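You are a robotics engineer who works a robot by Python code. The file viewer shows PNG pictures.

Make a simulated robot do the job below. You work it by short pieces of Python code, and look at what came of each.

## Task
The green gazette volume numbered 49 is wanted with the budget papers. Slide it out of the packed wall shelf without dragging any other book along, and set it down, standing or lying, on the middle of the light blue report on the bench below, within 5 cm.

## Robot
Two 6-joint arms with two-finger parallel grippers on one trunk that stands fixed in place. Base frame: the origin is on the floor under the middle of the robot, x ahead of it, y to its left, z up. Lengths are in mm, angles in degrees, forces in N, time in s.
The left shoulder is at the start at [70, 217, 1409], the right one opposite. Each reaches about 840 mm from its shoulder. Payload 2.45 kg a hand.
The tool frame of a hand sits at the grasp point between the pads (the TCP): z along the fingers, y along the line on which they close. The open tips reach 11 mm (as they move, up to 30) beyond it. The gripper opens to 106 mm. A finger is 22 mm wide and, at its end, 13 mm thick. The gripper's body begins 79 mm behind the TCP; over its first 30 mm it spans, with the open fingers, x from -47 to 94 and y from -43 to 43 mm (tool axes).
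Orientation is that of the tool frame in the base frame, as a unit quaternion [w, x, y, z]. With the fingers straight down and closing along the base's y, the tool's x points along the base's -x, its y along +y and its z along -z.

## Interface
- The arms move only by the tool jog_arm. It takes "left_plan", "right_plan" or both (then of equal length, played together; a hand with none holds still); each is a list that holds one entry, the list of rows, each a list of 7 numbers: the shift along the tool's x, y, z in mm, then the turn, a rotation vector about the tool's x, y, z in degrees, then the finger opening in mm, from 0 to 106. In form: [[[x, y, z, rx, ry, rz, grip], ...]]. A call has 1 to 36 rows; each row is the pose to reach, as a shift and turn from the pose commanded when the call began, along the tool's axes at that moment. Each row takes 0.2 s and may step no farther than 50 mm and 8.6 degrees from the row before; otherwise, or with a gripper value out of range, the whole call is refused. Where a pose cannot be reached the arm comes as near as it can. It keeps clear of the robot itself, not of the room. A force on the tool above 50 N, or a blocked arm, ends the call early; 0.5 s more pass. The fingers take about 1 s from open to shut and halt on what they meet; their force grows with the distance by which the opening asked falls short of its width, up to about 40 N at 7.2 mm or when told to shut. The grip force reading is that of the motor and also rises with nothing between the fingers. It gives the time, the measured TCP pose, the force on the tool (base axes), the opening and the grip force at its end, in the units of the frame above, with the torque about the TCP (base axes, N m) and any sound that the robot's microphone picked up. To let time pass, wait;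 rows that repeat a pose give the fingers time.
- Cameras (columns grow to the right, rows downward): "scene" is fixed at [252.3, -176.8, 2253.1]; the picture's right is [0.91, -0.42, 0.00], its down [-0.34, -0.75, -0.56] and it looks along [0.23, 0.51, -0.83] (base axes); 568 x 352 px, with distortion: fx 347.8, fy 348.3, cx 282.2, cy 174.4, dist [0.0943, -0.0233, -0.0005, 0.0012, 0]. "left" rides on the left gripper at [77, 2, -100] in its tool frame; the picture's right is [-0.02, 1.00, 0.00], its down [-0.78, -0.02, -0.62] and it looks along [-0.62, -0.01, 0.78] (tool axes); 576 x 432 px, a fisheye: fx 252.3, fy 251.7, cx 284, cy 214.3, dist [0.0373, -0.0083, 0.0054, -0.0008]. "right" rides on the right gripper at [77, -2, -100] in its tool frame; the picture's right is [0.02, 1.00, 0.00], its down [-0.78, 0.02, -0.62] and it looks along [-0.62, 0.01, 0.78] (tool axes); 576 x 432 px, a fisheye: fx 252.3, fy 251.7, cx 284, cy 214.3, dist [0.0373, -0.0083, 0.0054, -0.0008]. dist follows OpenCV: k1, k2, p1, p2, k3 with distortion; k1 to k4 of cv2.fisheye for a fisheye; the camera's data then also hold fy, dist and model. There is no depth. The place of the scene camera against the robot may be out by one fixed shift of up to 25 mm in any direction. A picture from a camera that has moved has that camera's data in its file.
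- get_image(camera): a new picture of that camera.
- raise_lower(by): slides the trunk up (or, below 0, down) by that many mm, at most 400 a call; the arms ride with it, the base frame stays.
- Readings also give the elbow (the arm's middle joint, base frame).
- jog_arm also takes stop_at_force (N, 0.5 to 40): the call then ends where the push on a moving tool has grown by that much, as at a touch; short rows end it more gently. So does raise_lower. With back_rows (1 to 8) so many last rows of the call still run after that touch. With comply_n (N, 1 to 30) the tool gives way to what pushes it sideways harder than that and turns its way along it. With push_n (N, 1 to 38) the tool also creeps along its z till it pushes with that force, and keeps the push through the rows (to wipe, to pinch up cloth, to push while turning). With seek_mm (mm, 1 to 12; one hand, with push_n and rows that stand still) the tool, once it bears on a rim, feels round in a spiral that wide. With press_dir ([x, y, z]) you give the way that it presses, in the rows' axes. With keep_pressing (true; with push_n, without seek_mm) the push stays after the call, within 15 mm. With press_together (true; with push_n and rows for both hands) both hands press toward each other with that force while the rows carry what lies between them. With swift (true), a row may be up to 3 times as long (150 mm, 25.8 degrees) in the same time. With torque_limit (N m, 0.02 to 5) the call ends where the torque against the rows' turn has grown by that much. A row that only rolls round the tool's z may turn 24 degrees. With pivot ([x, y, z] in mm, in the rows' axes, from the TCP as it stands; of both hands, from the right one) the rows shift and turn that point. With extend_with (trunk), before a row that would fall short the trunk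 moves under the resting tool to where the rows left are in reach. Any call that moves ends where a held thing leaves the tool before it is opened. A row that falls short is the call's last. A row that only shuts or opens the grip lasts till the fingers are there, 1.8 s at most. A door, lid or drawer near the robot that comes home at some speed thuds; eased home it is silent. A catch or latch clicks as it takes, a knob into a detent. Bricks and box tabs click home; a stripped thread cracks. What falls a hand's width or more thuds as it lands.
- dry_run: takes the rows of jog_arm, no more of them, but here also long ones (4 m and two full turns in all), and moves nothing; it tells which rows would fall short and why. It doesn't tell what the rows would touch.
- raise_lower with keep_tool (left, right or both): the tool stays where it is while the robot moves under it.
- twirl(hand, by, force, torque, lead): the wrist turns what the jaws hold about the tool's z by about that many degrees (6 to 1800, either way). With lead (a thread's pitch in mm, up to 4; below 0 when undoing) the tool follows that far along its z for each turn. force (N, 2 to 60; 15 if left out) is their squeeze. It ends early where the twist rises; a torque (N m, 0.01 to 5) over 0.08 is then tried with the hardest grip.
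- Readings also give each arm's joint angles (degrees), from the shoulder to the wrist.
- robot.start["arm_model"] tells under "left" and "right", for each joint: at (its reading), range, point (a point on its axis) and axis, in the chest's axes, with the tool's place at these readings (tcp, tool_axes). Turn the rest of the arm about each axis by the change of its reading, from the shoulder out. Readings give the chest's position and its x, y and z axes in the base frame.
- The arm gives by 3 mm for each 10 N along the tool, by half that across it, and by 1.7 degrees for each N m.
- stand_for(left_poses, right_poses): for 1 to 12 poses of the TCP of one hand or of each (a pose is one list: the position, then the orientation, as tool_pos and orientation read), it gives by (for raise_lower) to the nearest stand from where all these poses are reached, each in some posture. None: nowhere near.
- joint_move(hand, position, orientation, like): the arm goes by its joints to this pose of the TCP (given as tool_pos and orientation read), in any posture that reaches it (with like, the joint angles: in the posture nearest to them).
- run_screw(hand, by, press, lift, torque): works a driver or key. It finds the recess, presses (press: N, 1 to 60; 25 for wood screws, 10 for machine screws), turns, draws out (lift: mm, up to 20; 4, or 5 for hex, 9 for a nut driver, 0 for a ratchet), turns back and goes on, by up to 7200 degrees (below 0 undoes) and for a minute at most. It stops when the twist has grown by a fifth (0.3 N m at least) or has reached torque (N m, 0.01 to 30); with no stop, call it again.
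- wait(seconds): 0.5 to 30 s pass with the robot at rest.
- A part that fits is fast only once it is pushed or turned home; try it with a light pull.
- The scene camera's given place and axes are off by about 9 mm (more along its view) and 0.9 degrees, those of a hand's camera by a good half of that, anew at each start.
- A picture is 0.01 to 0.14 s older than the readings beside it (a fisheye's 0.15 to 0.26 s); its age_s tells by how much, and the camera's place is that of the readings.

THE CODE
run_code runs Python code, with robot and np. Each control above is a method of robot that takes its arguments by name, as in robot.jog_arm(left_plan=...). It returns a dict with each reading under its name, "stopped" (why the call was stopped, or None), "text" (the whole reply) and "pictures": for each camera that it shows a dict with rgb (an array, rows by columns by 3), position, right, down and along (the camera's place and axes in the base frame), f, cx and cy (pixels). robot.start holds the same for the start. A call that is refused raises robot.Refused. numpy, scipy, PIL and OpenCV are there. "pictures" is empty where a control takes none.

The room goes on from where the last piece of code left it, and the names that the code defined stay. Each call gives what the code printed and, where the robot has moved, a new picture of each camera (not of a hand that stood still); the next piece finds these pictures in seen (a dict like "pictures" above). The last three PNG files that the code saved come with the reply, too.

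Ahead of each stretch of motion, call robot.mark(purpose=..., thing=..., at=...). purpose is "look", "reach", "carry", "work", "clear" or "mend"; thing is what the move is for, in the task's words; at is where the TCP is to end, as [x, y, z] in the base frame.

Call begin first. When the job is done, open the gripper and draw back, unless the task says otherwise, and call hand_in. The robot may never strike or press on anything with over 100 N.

Request:
begin()

```text
The code runs in /workdir/runs/start0.
clock: 0.0
left_tool_pos: [642.7, 215.4, 1442.8]
left_orientation: [0.001, 0.0, 1.0, 0.0]
left_wrist_force: [0.1, 0.4, 0.2]
left_torque: [0.01, 0.0, -0.01]
left_opening: 105.9
left_gripper_force: 0.1
left_joint angles: [112.9, 0.0, 0.0, 2.4, 0.0, -115.0, 0.0]
left_elbow: [333.3, 218.7, 1551.4]
right_tool_pos: [306.7, -303.5, 1445.2]
right_orientation: [-0.001, 0.0, 1.0, 0.0]
right_wrist_force: [-0.8, -0.4, -0.8]
right_torque: [0.05, 0.01, 0.0]
right_opening: 106.0
right_gripper_force: 0.0
right_joint angles: [25.5, 146.4, 0.0, 121.3, 150.0, -88.6, 16.7]
right_elbow: [-8.7, -378.9, 1647.4]
trunk travel left (down, up): [-881.0, 59.0]
chest position: [2.5, -1.8, 1408.7]
chest axes: [[1.0, 0.0, -0.0027], [0.0, 1.0, 0.0005], [0.0027, -0.0005, 1.0]]
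at 0 s; pictures: scene, right, left
```

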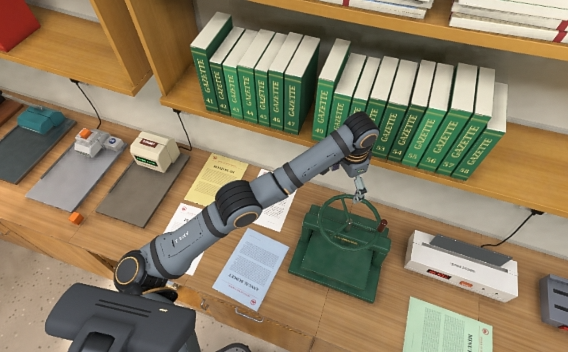

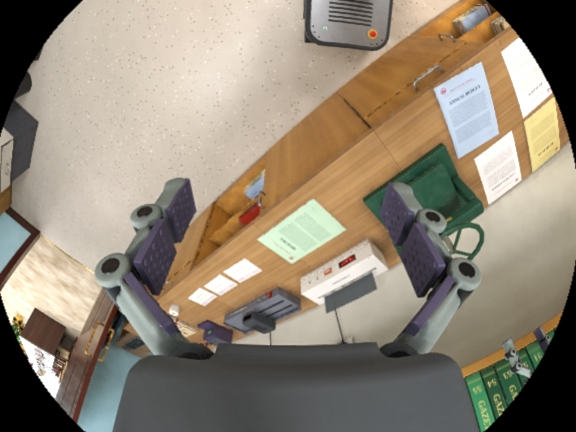

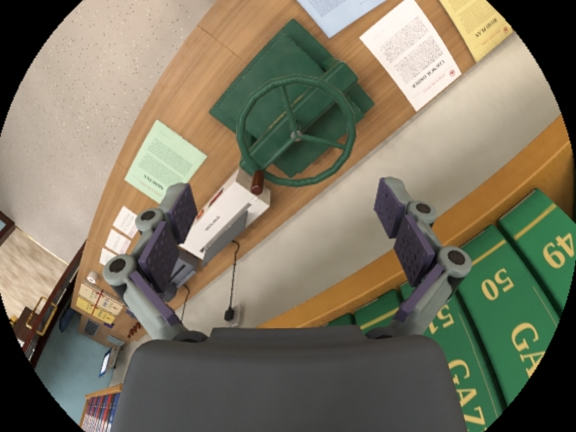

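```python
import numpy as np, cv2
from PIL import Image
print(robot.start.keys())
P=robot.start['pictures']
for k,v in P.items():
    print(k,{a:b for a,b in v.items() if a!='rgb'})
print(robot.start['arm_model'])
print(robot.start['text'])
def up(rgb,box=None,s=3,name='a.png'):
    im=Image.fromarray(rgb)
    if box: im=im.crop(box)
    im=im.resize((int(im.width*s),int(im.height*s)),Image.LANCZOS); im.save(name)
up(P['scene']['rgb'],None,3,'scene.png')
up(P['scene']['rgb'],(170,0,420,180),6,'scene_z.png')
up(P['left']['rgb'],None,2.5,'left.png')
```

```text
dict_keys(['stopped', 'text', 'clock', 'left_tool_pos', 'left_orientation', 'left_wrist_force', 'left_torque', 'left_opening', 'left_gripper_force', 'left_joint angles', 'left_elbow', 'right_tool_pos', 'right_orientation', 'right_wrist_force', 'right_torque', 'right_opening', 'right_gripper_force', 'right_joint angles', 'right_elbow', 'trunk travel left (down, up)', 'chest position', 'chest axes', 'pictures', 'arm_model'])
scene {'position': array([ 252.3, -176.8, 2253.1]), 'right': array([ 0.9098, -0.4151,  0.    ]), 'down': array([-0.3442, -0.7544, -0.5589]), 'along': array([ 0.232 ,  0.5085, -0.8292]), 'f': 347.8, 'cx': 282.2, 'cy': 174.4, 'fy': 348.3, 'dist': array([ 0.0943, -0.0233, -0.0005,  0.0012,  0.    ]), 'model': 'radial', 'age_s': 0.096}
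right {'position': array([ 230.8, -306.5, 1545.6]), 'right': array([-0.022 ,  0.9998, -0.0017]), 'down': array([0.7839, 0.0184, 0.6207]), 'along': array([ 0.6205,  0.0123, -0.7841]), 'f': 252.3, 'cx': 284.0, 'cy': 214.3, 'fy': 251.7, 'dist': array([ 0.0373, -0.0083,  0.0054, -0.0008]), 'model': 'fisheye', 'age_s': 0.23}
left {'position': array([ 563.3,  218.4, 1542. ]), 'right': array([2.160e-02, 9.998e-01, 6.000e-04]), 'down': array([ 0.7815, -0.0172,  0.6237]), 'along': array([ 0.6236, -0.013 , -0.7817]), 'f': 252.3, 'cx': 284.0, 'cy': 214.3, 'fy': 251.7, 'dist': array([ 0.0373, -0.0083,  0.0054, -0.0008]), 'model': 'fisheye', 'age_s': 0.184}
{'left': {'at': [112.86, 0.0, 0.0, 2.37, 0.0, -114.97, 0.0], 'range': [[-66.0, 170.0], [-23.0, 147.0], [0.0, 0.0], [2.0, 144.0], [-164.0, 164.0], [-115.0, 55.0], [-172.0, 172.0]], 'point': [[66.2, 148.4, 0.5], [66.2, 217.4, 0.5], [148.4, 217.5, 35.4], [328.6, 217.5, 144.1], [434.5, 217.5, 161.6], [632.5, 217.6, 255.5], [632.9, 217.5, 200.5]], 'axis': [[0.0, -1.0, 0.0005], [-0.3909, 0.0005, 0.9204], [0.0, 0.0, 0.0], [0.0, -1.0, 0.0005], [-0.9035, -0.0002, -0.4286], [0.0, -1.0, 0.0005], [-0.0072, 0.0005, 1.0]], 'slides': [False, False, False, False, False, False, False], 'tcp': [634.1, 217.5, 38.5], 'tool_axes': [[-1.0, 0.0, -0.0072], [0.0, 1.0, -0.0005], [0.0072, -0.0005, -1.0]]}, 'right': {'at': [25.49, 146.38, 0.0, 121.3, 149.97, -88.6, 16.72], 'range': [[-66.0, 170.0], [-23.0, 147.0], [0.0, 0.0], [2.0, 144.0], [-164.0, 164.0], [-115.0, 55.0], [-172.0, 172.0]], 'point': [[66.2, -146.9, 0.7], [66.2, -215.9, 0.7], [34.0, -265.3, 67.8], [-14.4, -380.6, 237.0], [89.1, -364.9, 260.6], [299.1, -301.8, 256.1], [299.3, -301.9, 201.1]], 'axis': [[0.0, -1.0, 0.0005], [-0.9015, -0.0002, -0.4328], [0.0, 0.0, 0.0], [-0.2396, 0.833, 0.4986], [0.9575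, 0.2876, -0.0203], [0.2877, -0.9577, 0.0019], [0.0044, -0.0006, -1.0]], 'slides': [False, False, False, False, False, False, False], 'tcp': [300.0, -302.0, 39.1], 'tool_axes': [[-1.0, -0.0001, -0.0044], [-0.0001, 1.0, -0.0006], [0.0044, -0.0006, -1.0]]}}
clock: 0.0
left_tool_pos: [642.7, 215.4, 1442.8]
left_orientation: [0.001, 0.0, 1.0, 0.0]
left_wrist_force: [0.1, 0.4, 0.2]
left_torque: [0.01, 0.0, -0.01]
left_opening: 105.9
left_gripper_force: 0.1
left_joint angles: [112.9, 0.0, 0.0, 2.4, 0.0, -115.0, 0.0]
left_elbow: [333.3, 218.7, 1551.4]
right_tool_pos: [306.7, -303.5, 1445.2]
right_orientation: [-0.001, 0.0, 1.0, 0.0]
right_wrist_force: [-0.8, -0.4, -0.8]
right_torque: [0.05, 0.01, 0.0]
right_opening: 106.0
right_gripper_force: 0.0
right_joint angles: [25.5, 146.4, 0.0, 121.3, 150.0, -88.6, 16.7]
right_elbow: [-8.7, -378.9, 1647.4]
trunk travel left (down, up): [-881.0, 59.0]
chest position: [2.5, -1.8, 1408.7]
chest axes: [[1.0, 0.0, -0.0027], [0.0, 1.0, 0.0005], [0.0027, -0.0005, 1.0]]
at 0 s; pictures: scene.png, scene_z.png, left.png
```

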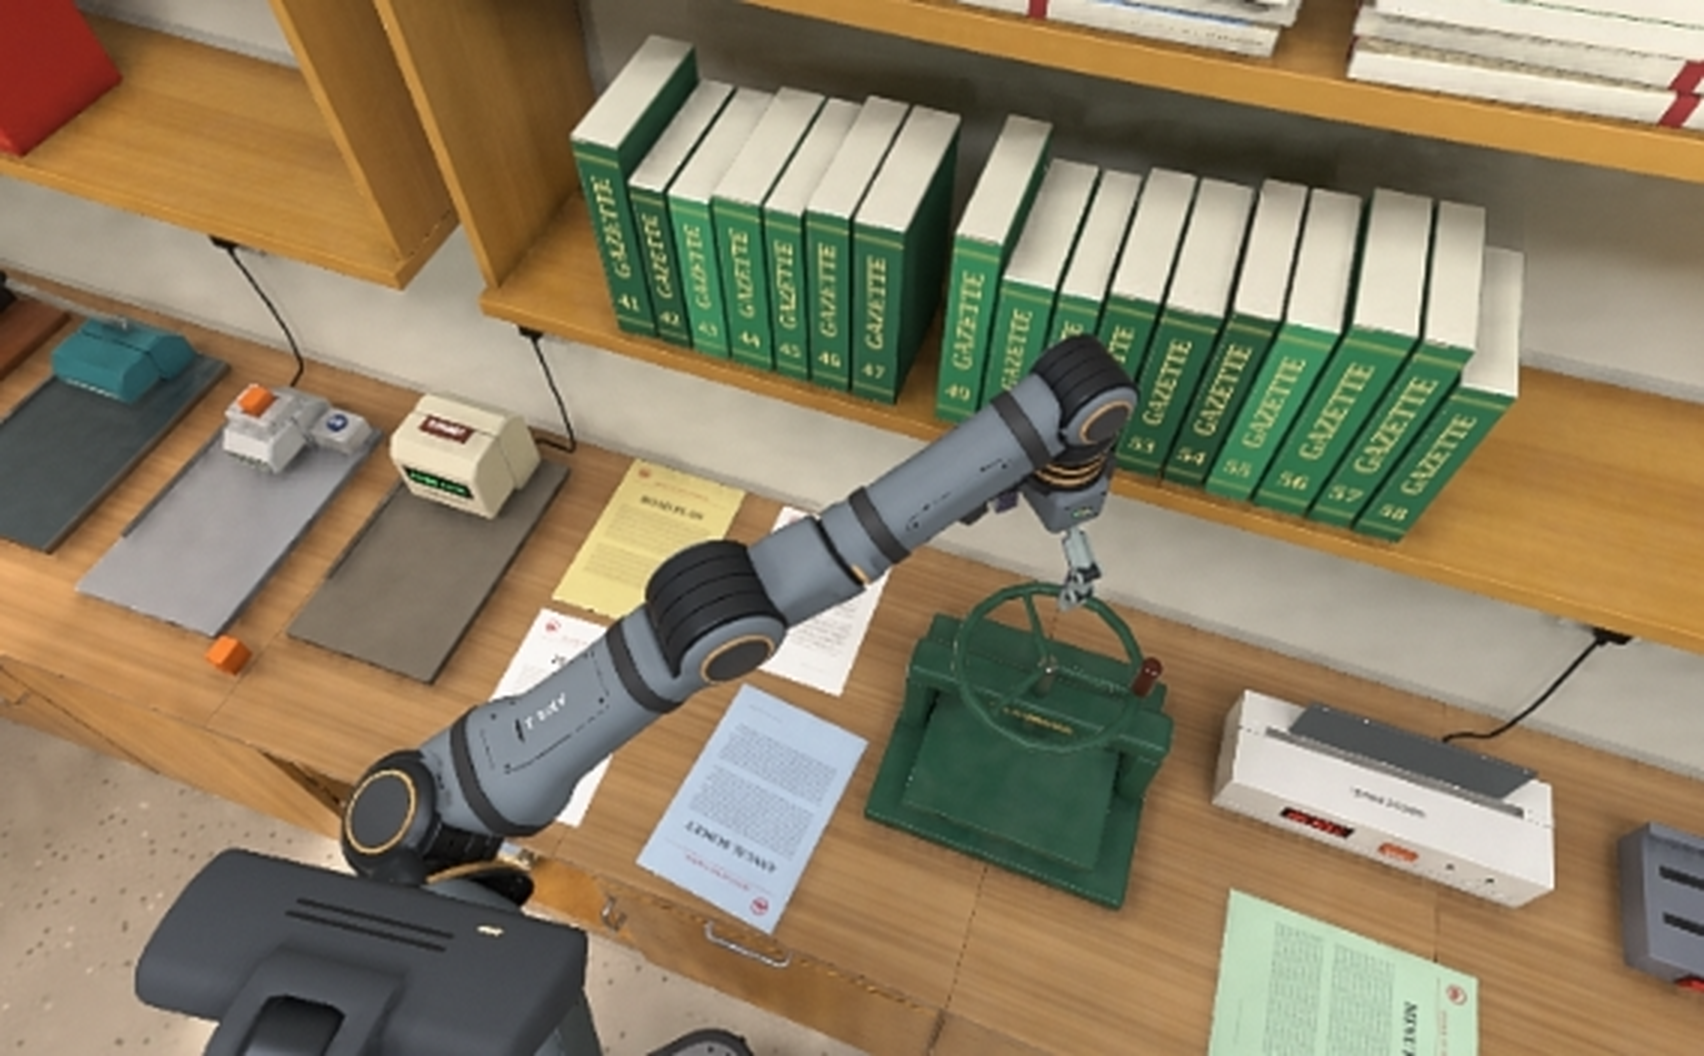

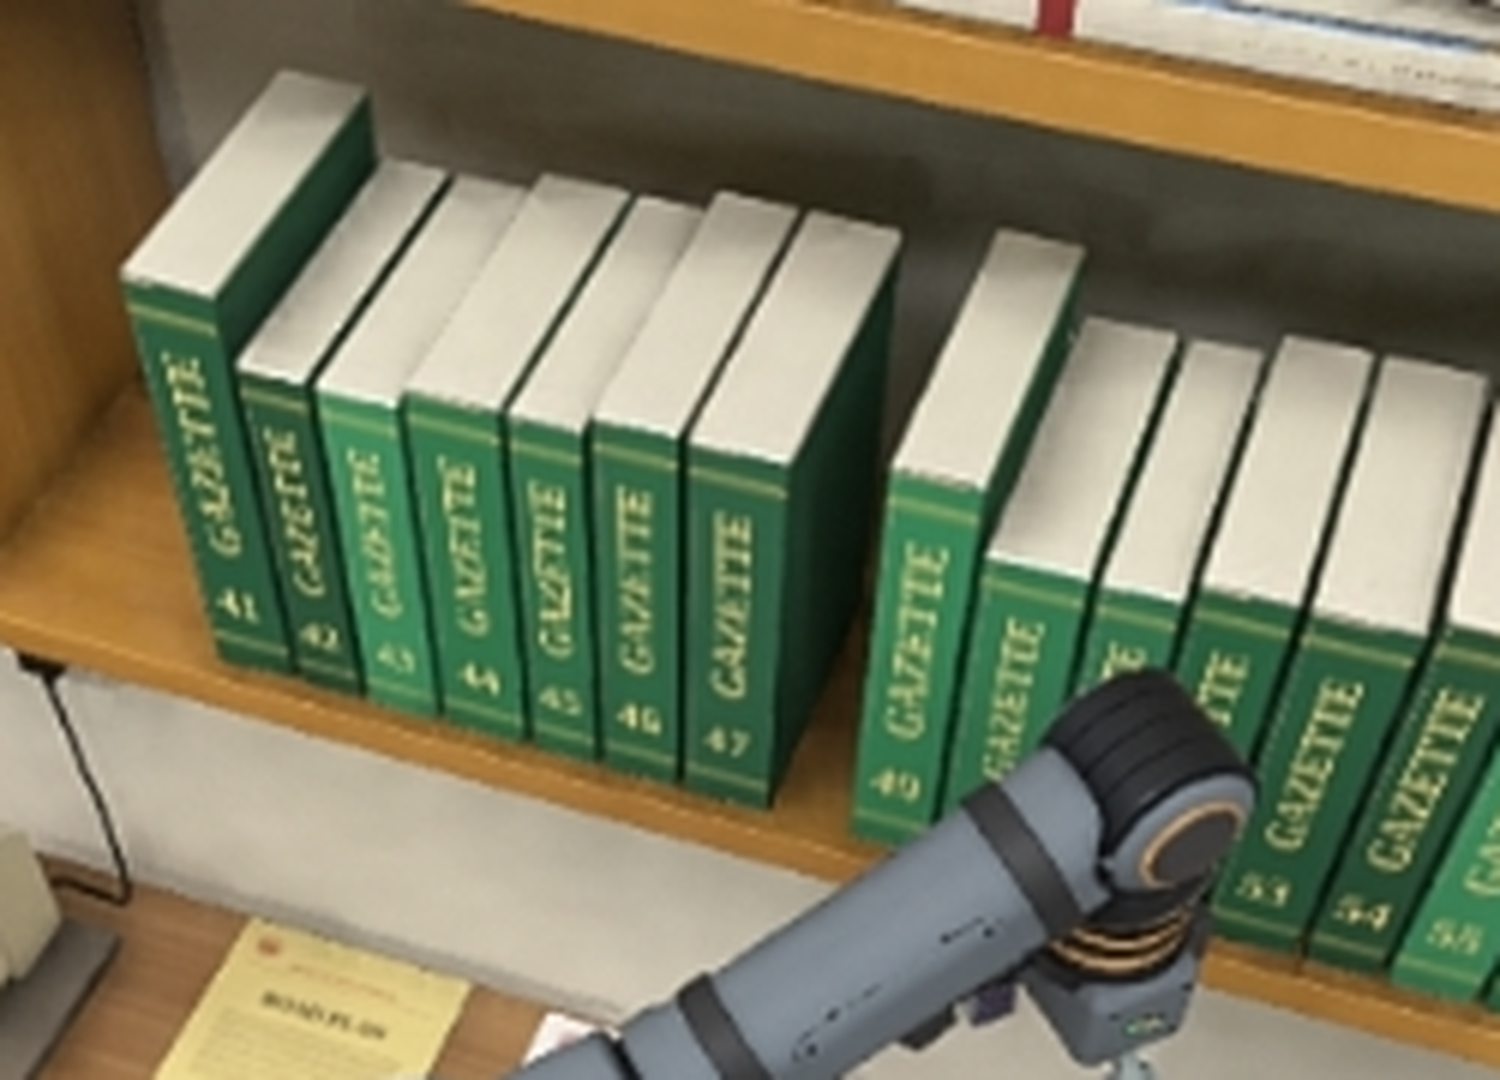

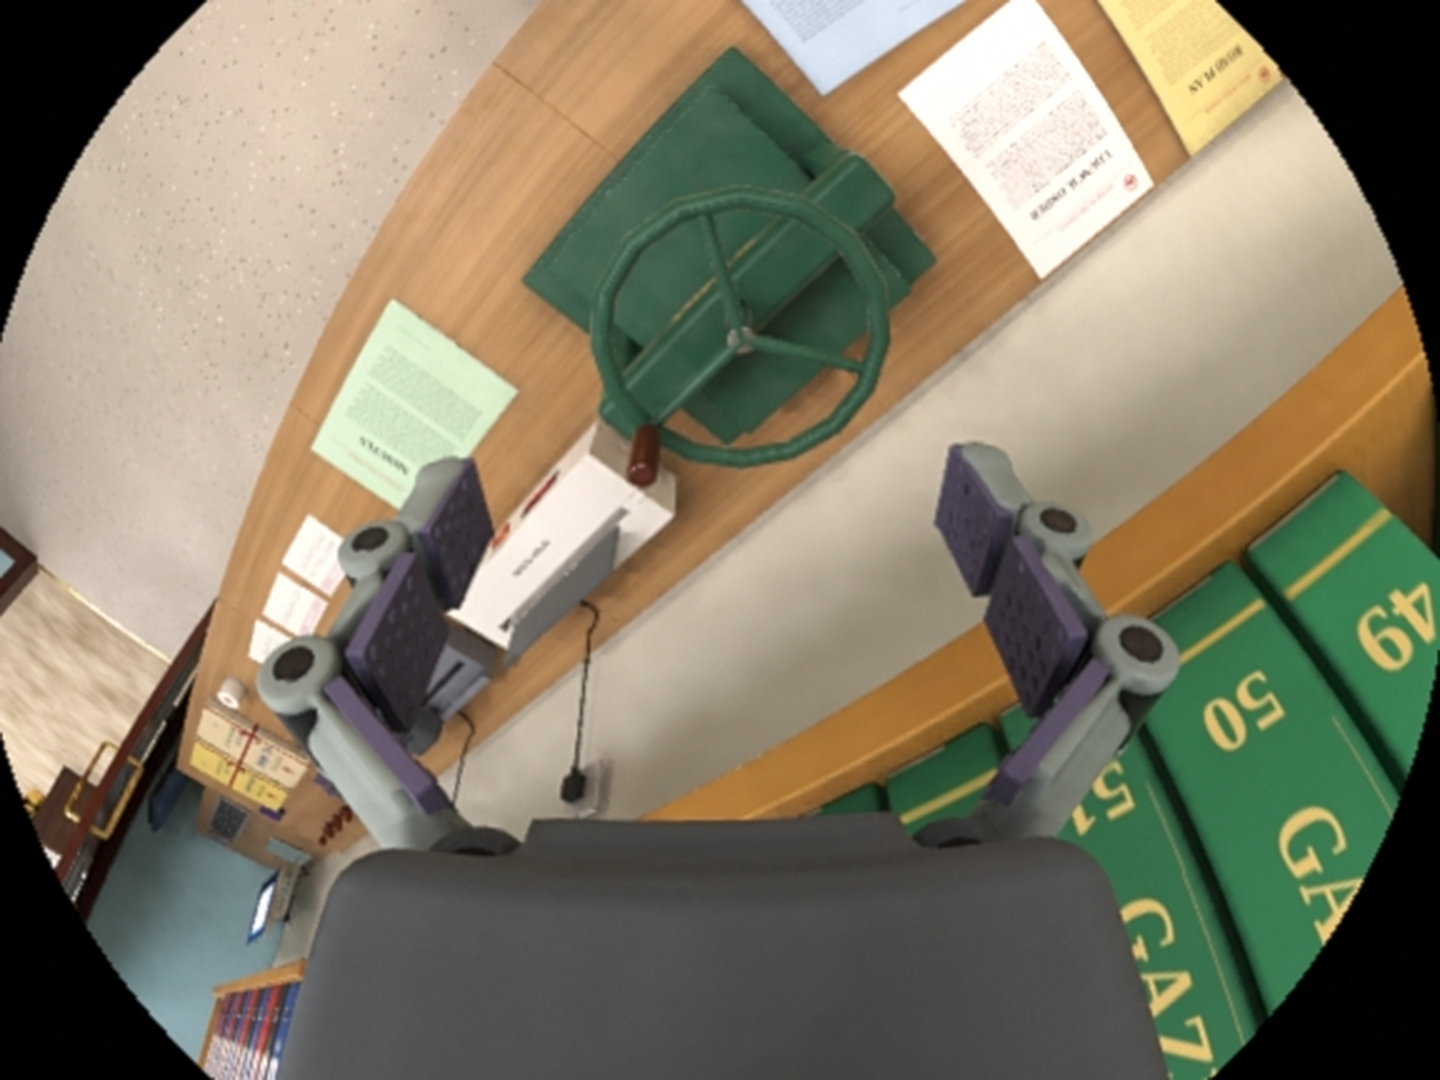

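```python
from scipy.spatial.transform import Rotation as Rot
def ray(c,uv):
    K=np.array([[c['f'],0,c['cx']],[0,c['fy'],c['cy']],[0,0,1.]])
    if c['model']=='fisheye':
        x=(uv[0]-c['cx'])/c['f']; y=(uv[1]-c['cy'])/c['fy']; rd=np.hypot(x,y); k=c['dist']; th=rd
        for i in range(30):
            f=th*(1+k[0]*th**2+k[1]*th**4+k[2]*th**6+k[3]*th**8)-rd
            df=1+3*k[0]*th**2+5*k[1]*th**4+7*k[2]*th**6+9*k[3]*th**8
            th-=f/df
        d=np.array([np.sin(th)*x/max(rd,1e-9),np.sin(th)*y/max(rd,1e-9),np.cos(th)])
    else:
        p=cv2.undistortPoints(np.array([[uv]],float),K,np.array(c['dist']))[0,0]
        d=np.array([p[0],p[1],1.])
    w=d[0]*c['right']+d[1]*c['down']+d[2]*c['along']
    return np.array(c['position'],float),w/np.linalg.norm(w)
def proj(c,X):
    X=np.atleast_2d(np.array(X,float))-c['position']
    q=np.stack([X@c['right'],X@c['down'],X@c['along']],1)
    k=c['dist']
    if c['model']=='fisheye':
        r=np.hypot(q[:,0],q[:,1]); th=np.arctan2(r,q[:,2]); rd=th*(1+k[0]*th**2+k[1]*th**4+k[2]*th**6+k[3]*th**8)
        x=rd*q[:,0]/r; y=rd*q[:,1]/r
    else:
        a=q[:,0]/q[:,2]; b=q[:,1]/q[:,2]; r2=a*a+b*b; g=1+k[0]*r2+k[1]*r2**2+k[4]*r2**3
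        x=a*g+2*k[2]*a*b+k[3]*(r2+2*a*a); y=b*g+k[2]*(r2+2*b*b)+2*k[3]*a*b
    return np.stack([c['f']*x+c['cx'],c['fy']*y+c['cy']],1)
def tri(obs):
    A=np.zeros((3,3));b=np.zeros(3);rs=[ray(c,uv) for c,uv in obs]
    for o,d in rs:
        M=np.eye(3)-np.outer(d,d);A+=M;b+=M@o
    X=np.linalg.solve(A,b)
    return X,[round(float(np.linalg.norm(np.cross(X-o,d))),1) for o,d in rs]
def onz(c,uv,z):
    o,d=ray(c,uv);return o+d*(z-o[2])/d[2]
def onplane(c,uv,p,n):
    o,d=ray(c,uv);return o+d*((np.array(p)-o)@n)/(d@n)
from PIL import ImageDraw
def grid(rgb,box,s,name,step=10,pts=None):
    im=Image.fromarray(rgb).crop(box);im=im.resize((int(im.width*s),int(im.height*s)),Image.BICUBIC)
    d=ImageDraw.Draw(im)
    for x in range((box[0]//step+1)*step,box[2],step):
        X=(x-box[0]+.5)*s; d.line([(X,0),(X,8)],fill=(255,0,0)); d.text((X+2,8),str(x),fill=(255,0,0))
    for y in range((box[1]//step+1)*step,box[3],step):
        Y=(y-box[1]+.5)*s; d.line([(0,Y),(8,Y)],fill=(255,0,0)); d.text((10,Y-4),str(y),fill=(255,0,0))
    if pts is not None:
        for u,v in pts:
            X=(u-box[0]+.5)*s;Y=(v-box[1]+.5)*s;d.ellipse([X-3,Y-3,X+3,Y+3],outline=(255,0,255))
    im.save(name)
np.set_printoptions(precision=1,suppress=True)
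grid(P['right']['rgb'],(356,0,576,220),5,'r1.png')
grid(P['right']['rgb'],(426,282,576,432),6,'r2.png')
grid(P['scene']['rgb'],(170,140,420,330),5,'s1.png')
```

```text
at 0 s; pictures: r1.png, r2.png, s1.png
```

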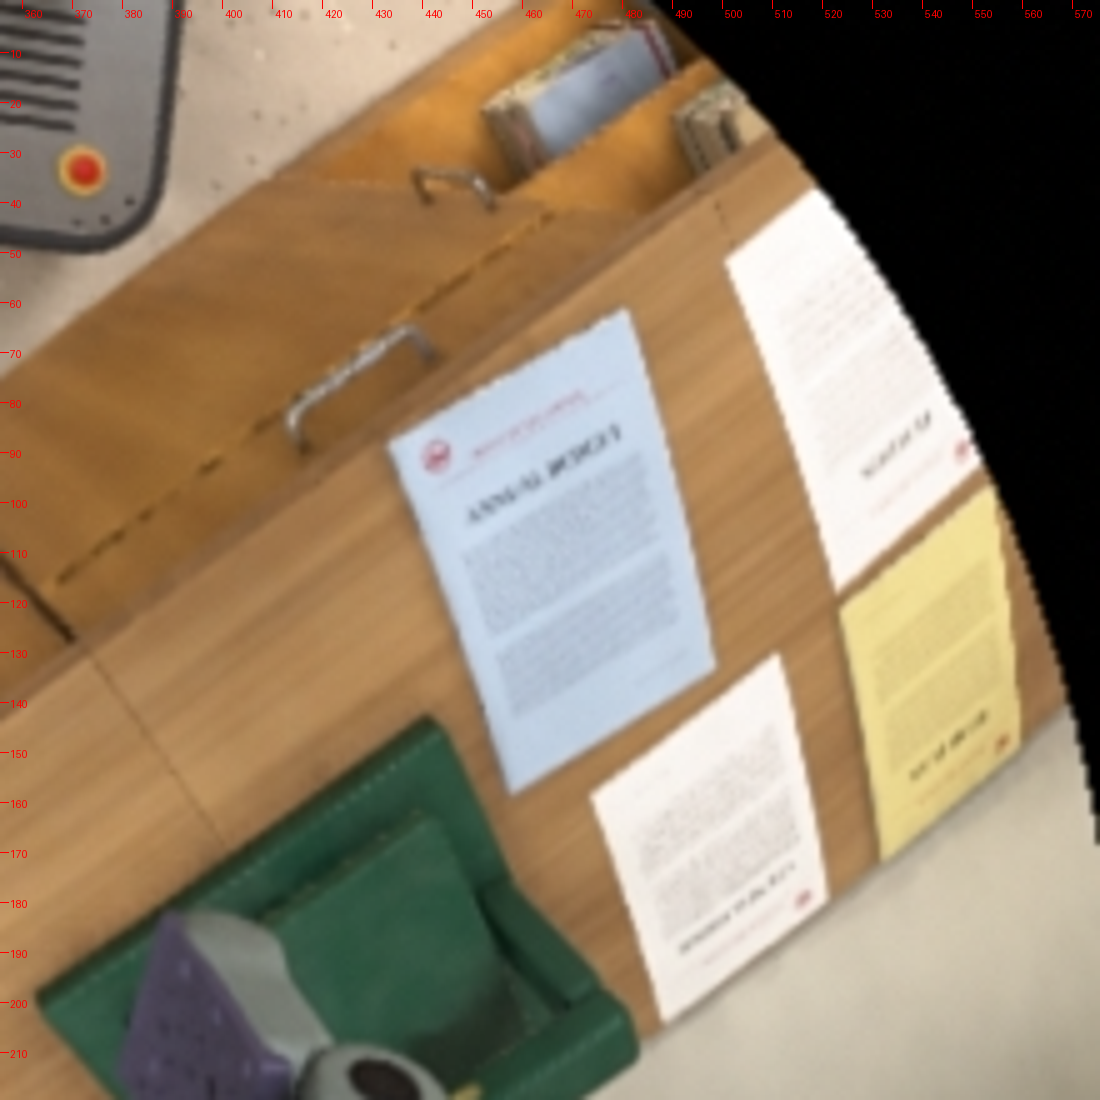

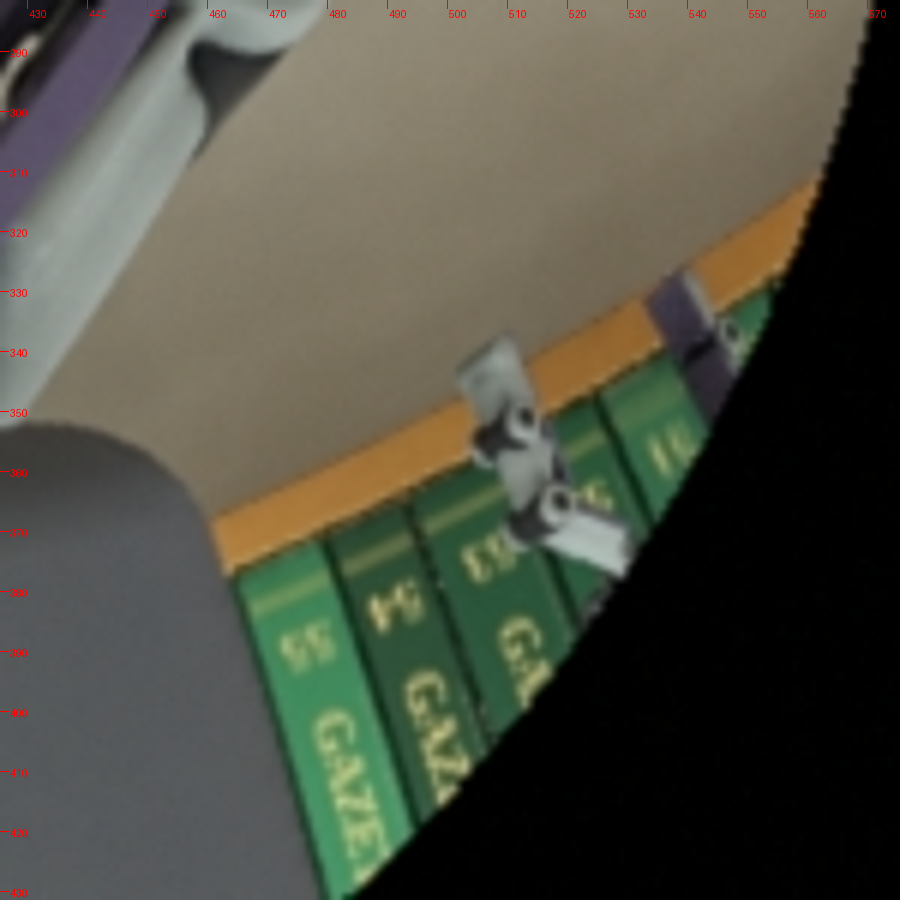

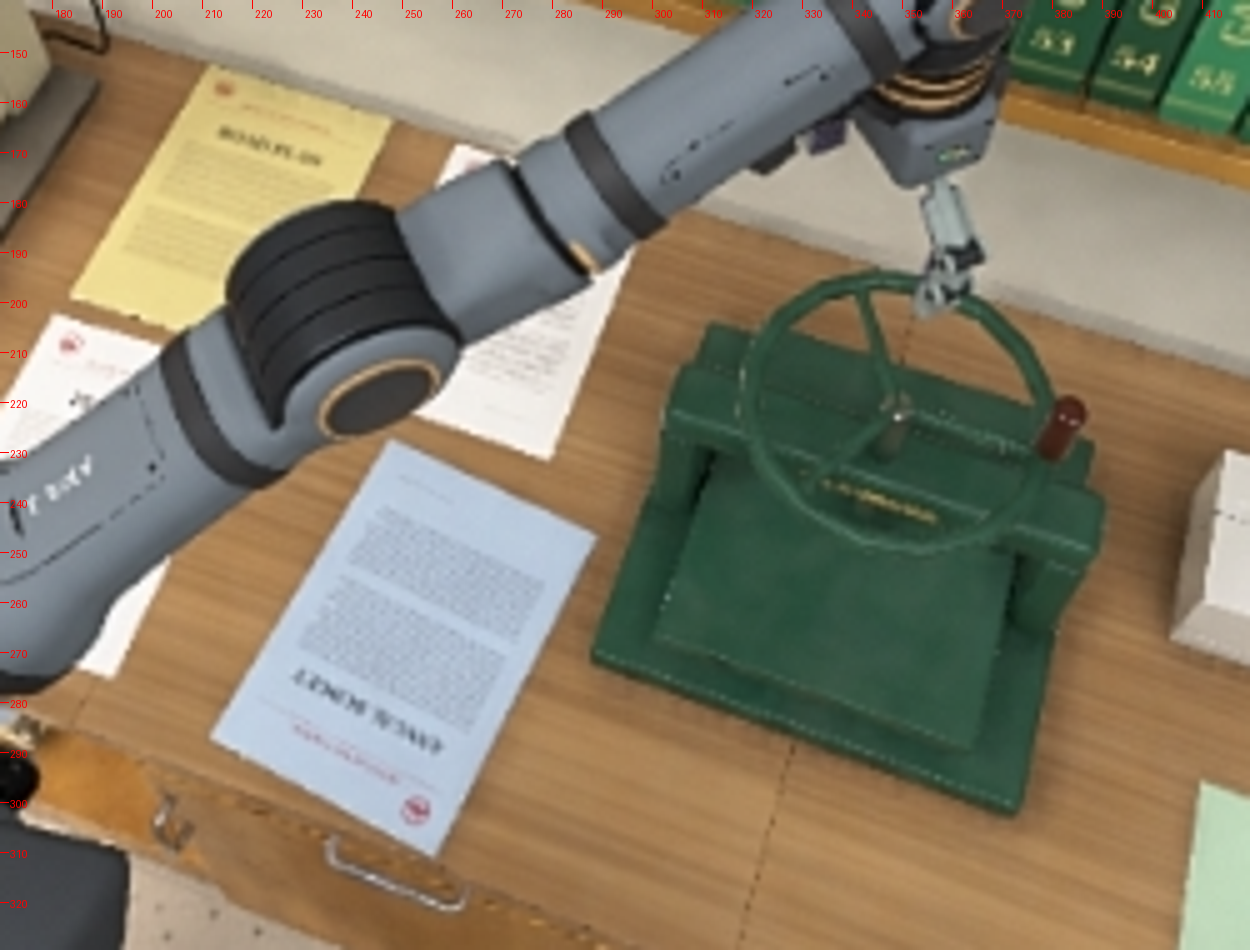

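```python
S,L,R=P['scene'],P['left'],P['right']
def sz(x,y): return (170+x/6-.5,y/6-.5)
def s1(x,y): return (170+x/5-.5,140+y/5-.5)
def r1(x,y): return (356+x/5-.5,y/5-.5)
def r2(x,y): return (426+x/6-.5,282+y/6-.5)
def l1(x,y): return (x/2.5-.5,y/2.5-.5)
pts={
'blue near right':[(S,s1(436,858)),(R,r1(387,441))],
'blue near left':[(S,s1(209,738)),(R,r1(627,309))],
'blue far left':[(S,s1(390,438)),(R,r1(716,667))],
'blue far right':[(S,s1(597,538)),(R,r1(511,796)),(L,l1(823,96))],
'blue far right RL':[(R,r1(511,796)),(L,l1(823,96))],
'white near right':[(S,s1(550,459)),(R,r1(590,794)),(L,l1(898,94))],
'white near right RL':[(R,r1(590,794)),(L,l1(898,94))],
'white far right RL':[(R,r1(664,1023)),(L,l1(1042,279))],
'white far left RL':[(R,r1(829,900)),(L,l1(1154,186))],
'white far left':[(R,r1(829,900)),(L,l1(1154,186)),(S,s1(457,144))],
'yellow far right':[(R,r1(881,862)),(L,l1(1190,157)),(S,s1(393,121))],
'49':[(S,sz(895,785)),(L,l1(1400,628))],
'49 bl':[(S,sz(851,835)),(L,l1(1340,470))],
'54':[(S,sz(1362,913)),(R,r2(394,607))],
'55':[(S,sz(1454,937)),(R,r2(307,649))],
'53':[(S,sz(1262,888)),(R,r2(490,560))],
'51':[(L,l1(1103,795)),(R,r2(672,453))],
'wheel hub':[(S,s1(897,412)),(L,l1(738,340))],
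'handle top':[(S,s1(1071,406)),(L,l1(641,474))],
}
T={}
for k,o in pts.items():
    T[k],e=tri(o);print(k,T[k],e)
```

```text
blue near right [304.1 169.  780.9] [5.9, 5.9]
blue near left [170.7 333.9 786.4] [7.8, 7.8]
blue far left [404.2 520.1 788.5] [8.7, 8.7]
blue far right [540.  346.6 795.2] [14.9, 4.0, 11.6]
blue far right RL [546.1 341.8 798.8] [4.2, 4.2]
white near right [533.  434.8 785.3] [14.1, 3.9, 11.2]
white near right RL [537.9 427.3 791. ] [3.9, 3.9]
white far right RL [746.8 638.  792.6] [2.1, 2.1]
white far left RL [598.  782.  795.5] [3.7, 3.7]
white far left [593.7 798.2 783.1] [7.3, 11.2, 15.7]
yellow far right [544.  851.2 783.5] [8.8, 11.0, 15.9]
49 [ 638.5  392.9 1478.8] [8.1, 8.1]
49 bl [ 630.6  419.1 1418.8] [6.8, 6.8]
54 [ 790.3  224.8 1487. ] [9.2, 9.2]
55 [ 818.   195.1 1488.5] [9.3, 9.3]
53 [ 758.1  256.4 1486.7] [9.4, 9.4]
51 [ 700.3  312.8 1482. ] [3.3, 3.3]
wheel hub [ 713.5  234.5 1117. ] [10.1, 10.1]
handle top [ 786.6  166.  1187.8] [3.6, 3.6]
at 0 s; pictures: none, as the robot has not moved
```

```python
from scipy.optimize import least_squares
def adj(c,p):
    d=dict(c);Rm=Rot.from_rotvec(np.radians(p[3:6])).as_matrix()
    d['position']=c['position']+p[:3]
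    for k in('right','down','along'): d[k]=Rm@c[k]
    return d
cams={'S':S,'L':L,'R':R}
names=[k for k in pts if 'RL' not in k]+['white far right RL']
def cn(c): return [k for k,v in cams.items() if v is c][0]
def res(x):
    cs={'S':adj(S,x[0:6]),'L':adj(L,x[6:12]),'R':adj(R,x[12:18])}
    r=list(x[0:3]/13)+list(x[3:6]/0.6)+list(x[6:9]/3)+list(x[9:12]/0.35)+list(x[12:15]/3)+list(x[15:18]/0.35)
    X=x[19:].reshape(-1,3)
    for k,Xi in zip(names,X):
        for c,uv in pts[k]:
            r+=list((proj(cs[cn(c)],Xi)[0]-uv)/0.6)
        if k.split()[0] in('blue','white','yellow'): r.append((Xi[2]-x[18])/2)
    return np.array(r)
x0=np.concatenate([np.zeros(18),[790],np.concatenate([T[k] for k in names])])
sol=least_squares(res,x0,loss='soft_l1');x=sol.x
print(x[:6],x[6:12],x[12:18],x[18],sol.cost)
T2=dict(zip(names,x[19:].reshape(-1,3)))
for k in names: print(k,T2[k])
S2,L2,R2=adj(S,x[:6]),adj(L,x[6:12]),adj(R,x[12:18])
A=np.array([T2[k][:2] for k in['49','51','53','54','55']]);m=A.mean(0);u,s_,vt=np.linalg.svd(A-m);t=vt[0]*np.sign(vt[0][0]);print(t*1000,(A-m)@vt[1])
grid(S['rgb'],(270,25,370,150),10,'s2.png',5)
```

```text
[ 6.5 -4.1 -0.6 -0.2 -0.2 -0.5] [-0.3  0.3  2.7  0.1  0.4 -0.1] [-0.  -0.  -2.6 -0.2 -0.2  0.2] 787.4475302134142 6.542934672605241
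blue near right [310.5 158.5 787.4]
blue near left [178.8 324.4 787.6]
blue far left [411.6 510.8 787.4]
blue far right [544.2 343.9 788.3]
white near right [535.8 428.7 787.1]
white far left [596.8 788.7 787.2]
yellow far right [547.1 840.9 787.5]
49 [ 639.4  377.7 1487. ]
49 bl [ 627.1  393.5 1438.4]
54 [ 796.6  220.9 1484.6]
55 [ 824.4  191.2 1486.4]
53 [ 764.3  252.6 1484.1]
51 [ 703.5  318.2 1479.1]
wheel hub [ 737.6  236.5 1072.7]
handle top [ 810.6  162.1 1154. ]
white far right RL [745.8 641.6 787.1]
[ 702.4 -711.8] [ 1.5 -2.3  0.4 -0.3  0.8]
at 0 s; pictures: s2.png
```

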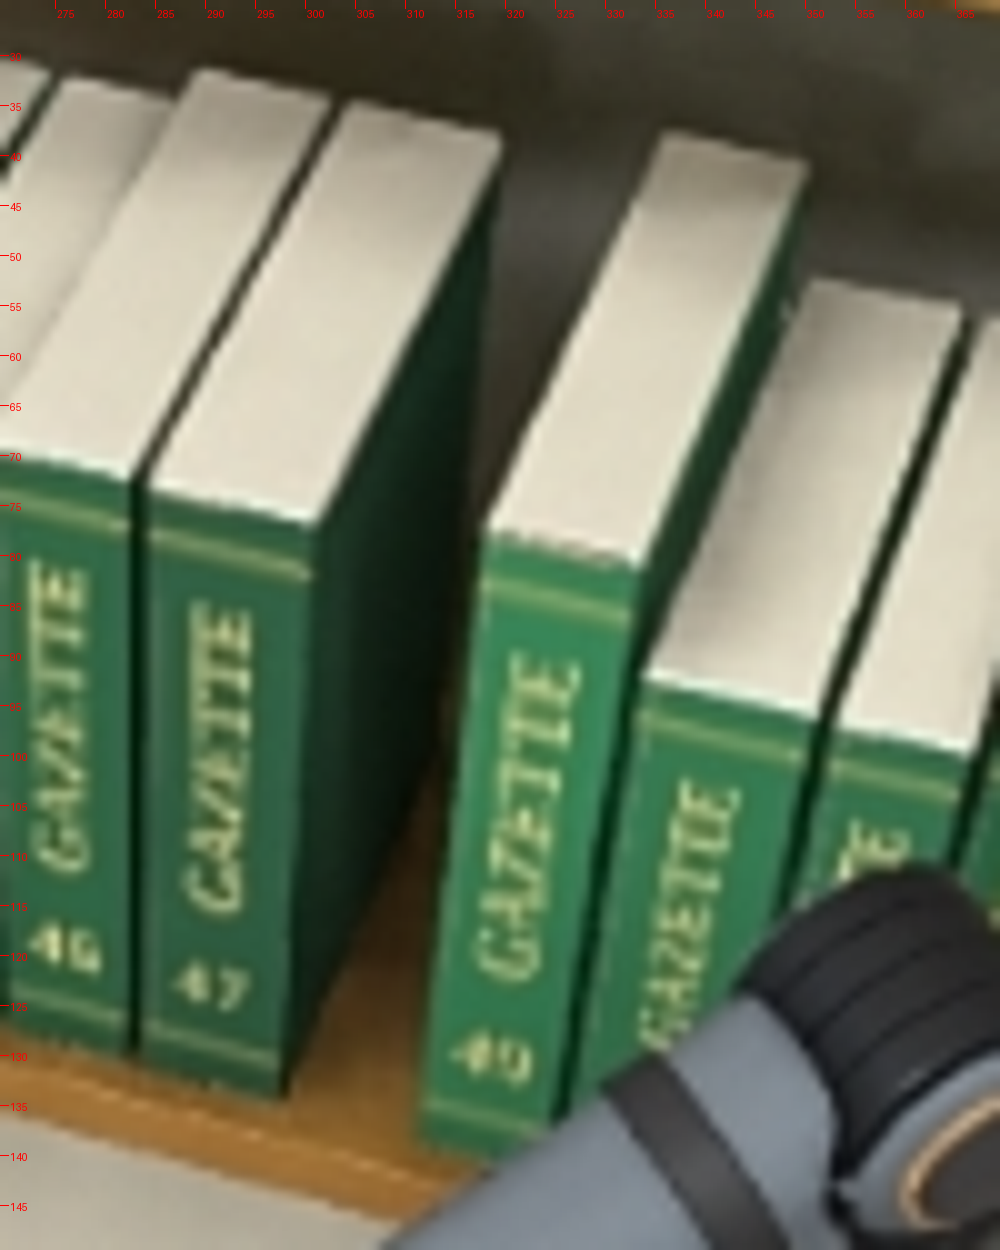

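```python
def s2(x,y): return (270+x/10-.5,25+y/10-.5)
def s3(x,y): return (x/3-.5,y/3-.5)
# shelf lower front edge
a=onz(S2,s3(482,312),1410);b=onz(S2,s3(1700,648),1410);print('shelf edge',a,b,np.degrees(np.arctan2(*(b-a)[[1,0]])))
a=onz(S2,s3(621,329),1438);b=onz(S2,s3(1398,542),1438);print('book bottoms',a,b,np.degrees(np.arctan2(*(b-a)[[1,0]])))
a=onz(L2,l1(640,820),1410);b=onz(L2,l1(1400,290),1410);print('shelf edge L',a,b,np.degrees(np.arctan2(*(b-a)[[1,0]])))
a=onz(L2,l1(560,655),787);b=onz(L2,l1(1280,85),787);print('wall L',a,b,np.degrees(np.arctan2(*(b-a)[[1,0]])))
a=onz(L2,l1(222,600),787);b=onz(L2,l1(538,5),787);print('bench edge L',a,b,np.degrees(np.arctan2(*(b-a)[[1,0]])))
ang=np.radians(45)
n=np.array([np.cos(ang),np.sin(ang),0]);t=np.array([np.sin(ang),-np.cos(ang),0]);ez=np.array([0,0,1.])
def sh(X): return np.array([X@t,X@n,X[2]])
def ush(q): return q[0]*t+q[1]*n+q[2]*ez
for k in T2: print(k,sh(T2[k]))
p0=T2['49']
F={'49 tl':s2(486,527),'49 tr':s2(641,566),'49 bl':s2(419,1143),'50 tl':s2(644,674),'50 tr':s2(818,716),'47 tr':s2(318,522),'47 br':s2(283,1100),'47 tl':s2(148,487),'51 tr':s2(968,752)}
G={k:onplane(S2,v,p0,n) for k,v in F.items()}
for k in G: print(k,sh(G[k]))
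for k,v,z in[('49 back l',s2(664,130),G['49 tl'][2]),('49 back r',s2(808,160),G['49 tr'][2]),('50 back l',s2(812,277),G['50 tl'][2]),('50 back r',s2(962,303),G['50 tr'][2]),('47 back r',s2(502,131),G['47 tr'][2])]:
    print(k,sh(onz(S2,v,z)))
print('left cam 49 bottom',sh(onplane(L2,l1(1340,470),p0,n)),sh(onplane(L2,l1(1247,549),p0,n)),sh(onplane(L2,l1(1232,562),p0,n)))
print('shelf edge',sh(onz(S2,s3(484,292),1438)),sh(onz(S2,s3(1700,612),1438)))
for d in(700,710):
    print('upper shelf lower edge',sh(onplane(S2,s3(1000,58),n*d,n)),sh(onplane(S2,s3(1700,178),n*d,n)))
print('hand',sh(np.array(robot.start['left_tool_pos'])))
bc=np.mean([T2[k] for k in T2 if k.startswith('blue')],0);print('blue centre',bc,sh(bc))
```

```text
shelf edge [ 252.7  756.6 1410. ] [1113.6  -95.  1410. ] -44.68669303677993
book bottoms [ 379.1  641.8 1438. ] [ 938.6   85.7 1438. ] -44.82650719885437
shelf edge L [ 836.9  179.3 1410. ] [ 576.7  432.1 1410. ] 135.82449158376957
wall L [1431.4  -80.3  787. ] [405.1 986.8 787. ] 133.88324695490073
bench edge L [1301.5 -815.   787. ] [424.8  36.8 787. ] 135.82335152745188
blue near right [107.5 331.7 787.4]
blue near left [-103.   355.8  787.6]
blue far left [-70.2 652.3 787.4]
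blue far right [141.7 628.  788.3]
white near right [ 75.8 682.  787.1]
white far left [-135.7  979.7  787.2]
yellow far right [-207.8  981.5  787.5]
49 [ 185.1  719.2 1487. ]
49 bl [ 165.2  721.7 1438.4]
54 [ 407.1  719.5 1484.6]
55 [ 447.8  718.1 1486.4]
53 [ 361.9  719.1 1484.1]
51 [ 272.5  722.4 1479.1]
wheel hub [ 354.3  688.8 1072.7]
handle top [ 458.6  687.8 1154. ]
white far right RL [ 73.7 981.  787.1]
49 tl [ 164.9  719.2 1673.7]
49 tr [ 204.   719.2 1673.2]
49 bl [ 166.3  719.2 1441.3]
50 tl [ 209.2  719.2 1640.6]
50 tr [ 253.5  719.2 1640.8]
47 tr [ 122.3  719.2 1662.9]
47 br [ 123.   719.2 1443.6]
47 tl [  77.3  719.2 1660.6]
51 tr [ 290.9  719.2 1640.9]
49 back l [ 164.4  882.4 1673.7]
49 back r [ 203.4  883.4 1673.2]
50 back l [ 210.9  881.7 1640.6]
50 back r [ 251.5  884.1 1640.8]
47 back r [ 120.4  882.9 1662.9]
left cam 49 bottom [ 166.3  719.2 1440. ] [ 203.7  719.2 1440.9] [ 209.5  719.2 1441.4]
shelf edge [-347.5  718.7 1438. ] [ 839.   735.6 1438. ]
upper shelf lower edge [ 184.9  700.  1839.6] [ 590.7  700.  1845.4]
upper shelf lower edge [ 182.9  710.  1833.2] [ 595.   710.  1839.1]
hand [ 302.1  606.8 1442.8]
blue centre [361.3 334.4 787.7] [ 19.  491.9 787.7]
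at 0 s; pictures: none, as the robot has not moved
```

```python
def q2R(q): return Rot.from_quat([q[1],q[2],q[3],q[0]]).as_matrix()
def R2q(Rm):
    q=Rot.from_matrix(Rm).as_quat();return [float(q[3]),float(q[0]),float(q[1]),float(q[2])]
st=robot.start
p_=np.array(st['left_tool_pos']);R_=q2R(st['left_orientation'])
def tool_pt(uv,xp):
    X=onplane(L,uv,p_+R_[:,0]*xp,R_[:,0]);return R_.T@(X-p_)
for k,uv in{'R tip pad':(953,447),'R tip outer':(1003,452),'R pad1 end':(1012,515),'R joint1':(1057,522),'R joint1 outer':(1092,535),'R pad2 start':(1022,540),'R pad2 end':(1078,640),'R joint2':(1142,643),'R joint2 outer':(1178,660),'R prox':(1100,665),'R prox end':(1010,780),'R prox outer':(1065,812),
 'L tip pad':(470,460),'L tip outer':(420,470),'L joint1':(369,541),'L joint1 outer':(338,555),'L joint2':(293,663),'L joint2 outer':(257,680)}.items():
    print(k,tool_pt(l1(*uv),11),tool_pt(l1(*uv),13))
for k,uv in{'R tip pad far':(935,520),'R pad1 end far':(975,595),'R pad2 end far':(1037,715),'L tip far':(494,530)}.items():
    print(k,tool_pt(l1(*uv),-11))
grid(L['rgb'],(350,160,500,350),6,'f1.png')
grid(S['rgb'],(310,140,380,215),12,'f2.png',5)
AM=st['arm_model']['left']
def fk(j,chest=np.array(st['chest position']),CA=np.array(st['chest axes']).T,full=False):
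    Rm=np.eye(3);p=np.zeros(3);P_=[]
    for i in range(7):
        a=np.array(AM['axis'][i]);pt=np.array(AM['point'][i])
        P_.append(chest+CA@(Rm@pt+p))
        if np.linalg.norm(a)<.5: continue
        Ri=Rot.from_rotvec(a/np.linalg.norm(a)*np.radians(j[i]-AM['at'][i])).as_matrix()
        p=Rm@(pt-Ri@pt)+p;Rm=Rm@Ri
    pos=chest+CA@(Rm@np.array(AM['tcp'])+p);Ro=CA@Rm@np.array(AM['tool_axes']).T
    return (pos,Ro,P_) if full else (pos,Ro)
print(fk(st['left_joint angles']))
```

```text
R tip pad [11.  55.3 17.2] [13.  53.7 13.8]
R tip outer [11.  66.9 15.3] [13.  65.1 12. ]
R pad1 end [11.  59.4 -8.3] [ 13.   57.8 -11. ]
R joint1 [ 11.   68.5 -10.7] [ 13.   66.6 -13.3]
R joint1 outer [ 11.   74.6 -14.9] [ 13.   72.5 -17.4]
R pad2 start [ 11.   58.4 -16. ] [ 13.   56.8 -18.4]
R pad2 end [ 11.   58.7 -41. ] [ 13.   57.1 -42.7]
R joint2 [ 11.   70.6 -42.8] [ 13.   68.6 -44.5]
R joint2 outer [ 11.   75.9 -47.1] [ 13.   73.8 -48.7]
R prox [ 11.   60.4 -46.3] [ 13.   58.7 -47.9]
R prox end [ 11.   38.9 -63.5] [ 13.   37.9 -64.6]
R prox outer [ 11.   45.  -69.2] [ 13.   43.8 -70. ]
L tip pad [ 11.  -51.9  15.5] [ 13.  -50.3  12.1]
L tip outer [ 11.  -63.1  12.3] [ 13.  -61.2   9. ]
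L joint1 [ 11.  -64.5 -12.9] [ 13.  -62.5 -15.5]
L joint1 outer [ 11.  -69.8 -17.1] [ 13.  -67.7 -19.5]
L joint2 [ 11.  -65.6 -44.3] [ 13.  -63.6 -45.9]
L joint2 outer [ 11.  -71.2 -48.4] [ 13.  -69.  -49.9]
R tip pad far [-11.   55.8  19.4]
R pad1 end far [-11.   57.5  -7.4]
R pad2 end far [-11.   60.1 -39.4]
L tip far [-11.  -52.1  18.4]
(array([ 636.6,  215.7, 1446.2]), array([[-1., -0.,  0.],
       [ 0.,  1.,  0.],
       [-0., -0., -1.]]))
at 0 s; pictures: f1.png, f2.png
```

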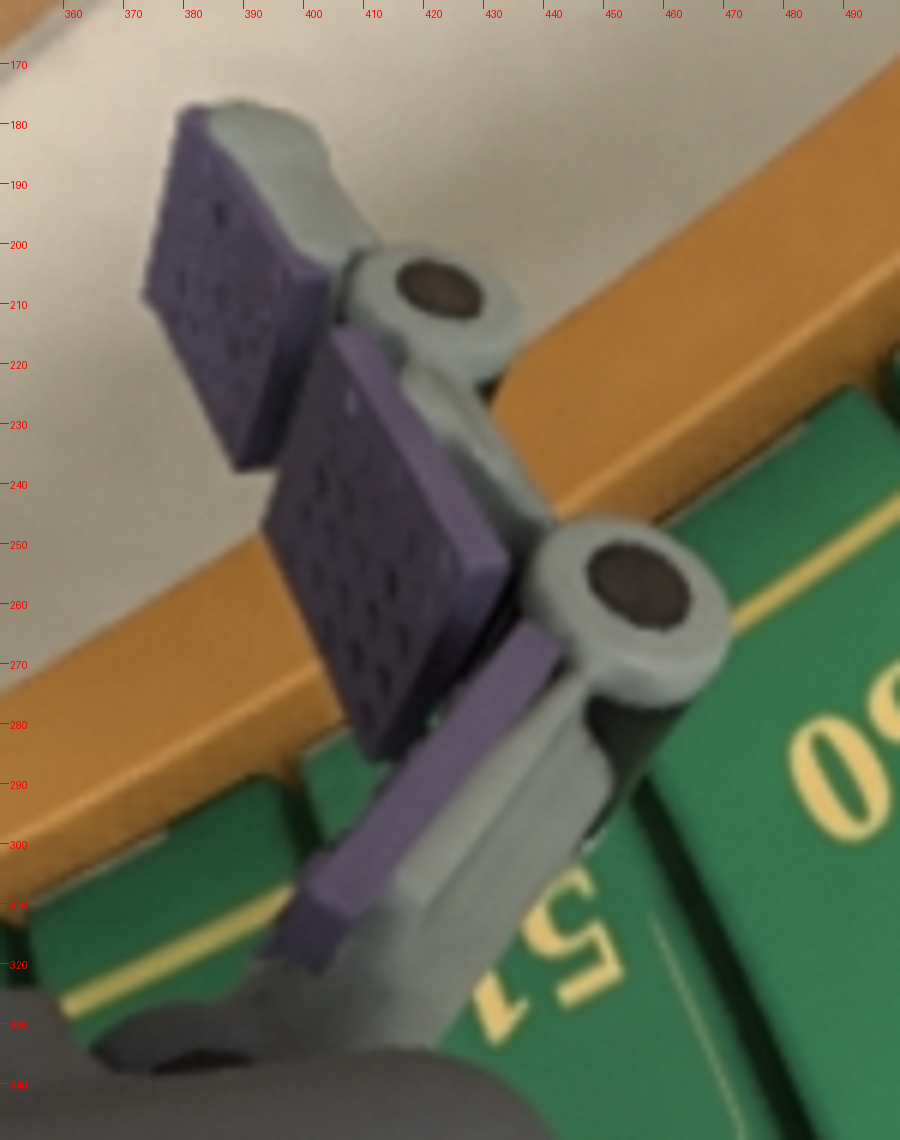

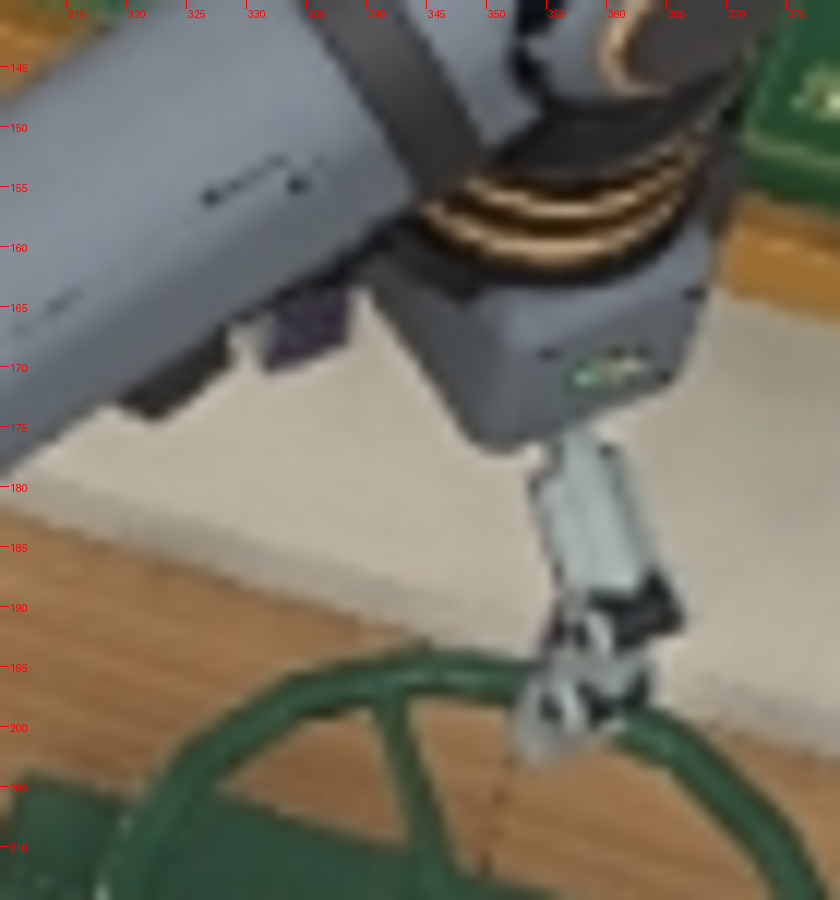

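```python
rng=np.array(AM['range']);idx=[0,1,3,4,5,6]
C0=np.array(st['chest position'])
def ik(pos,Ro,j0,dz=0):
    j0=np.array(j0,float)
    def f(v):
        j=np.zeros(7);j[idx]=v
        p,Rr=fk(j,C0+[0,0,dz])
        return np.concatenate([p-pos,200*Rot.from_matrix(Ro.T@Rr).as_rotvec(),0.002*(v-j0[idx])])
    s=least_squares(f,np.clip(j0[idx],rng[idx,0]+.01,rng[idx,1]-.01),bounds=(rng[idx,0],rng[idx,1]))
    j=np.zeros(7);j[idx]=s.x
    return j,float(np.linalg.norm(s.fun[:6]))
def ori(yaw,pitch,camup=False):
    y,p=np.radians([yaw,pitch])
    z=np.array([np.cos(y)*np.cos(p),np.sin(y)*np.cos(p),-np.sin(p)])
    Y=np.array([-np.sin(y),np.cos(y),0])
    if camup: Y=-Y
    return np.stack([np.cross(Y,z),Y,z],1)
def allik(pos,Ro,dz=0):
    out=[];rs=np.random.RandomState(0)
    for i in range(14):
        j,e=ik(pos,Ro,rs.uniform(rng[:,0],rng[:,1]),dz)
        if e<2 and not any(np.abs(j-o).max()<3 for o in out): out.append(j)
    return out
for name,q,Ro,dz in[('grasp',(184.5,755,1659),ori(45,0),0),('out',(184.5,560,1665),ori(45,0),0),
   ('place0',(19,448,1006),ori(45,0),0),('place-200',(19,448,1006),ori(45,0),-200),('place-100',(19,448,1006),ori(45,0),-100)]:
    for j in allik(ush(q),Ro,dz):
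        print(name,j,'elbow',fk(j,C0+[0,0,dz],full=True)[2][3],'wrist',fk(j,C0+[0,0,dz],full=True)[2][5])
```

```text
grasp [ 76.9   5.2   0.   81.3 -41.8 -74.2  15.2] elbow [ 364.1  242.8 1370.6] wrist [ 510.9  250.  1659. ]
place0 [ -41.5  -15.9    0.   105.6 -131.   -46.9  127.5] elbow [ -98.7  133.9 1175. ] wrist [ 176.9  149.8 1006. ]
place0 [-41.5 -15.9   0.  105.6  49.1  46.9 -52.5] elbow [ -98.7  133.9 1175. ] wrist [ 176.8  149.9 1005.9]
at 0 s; pictures: none, as the robot has not moved
```

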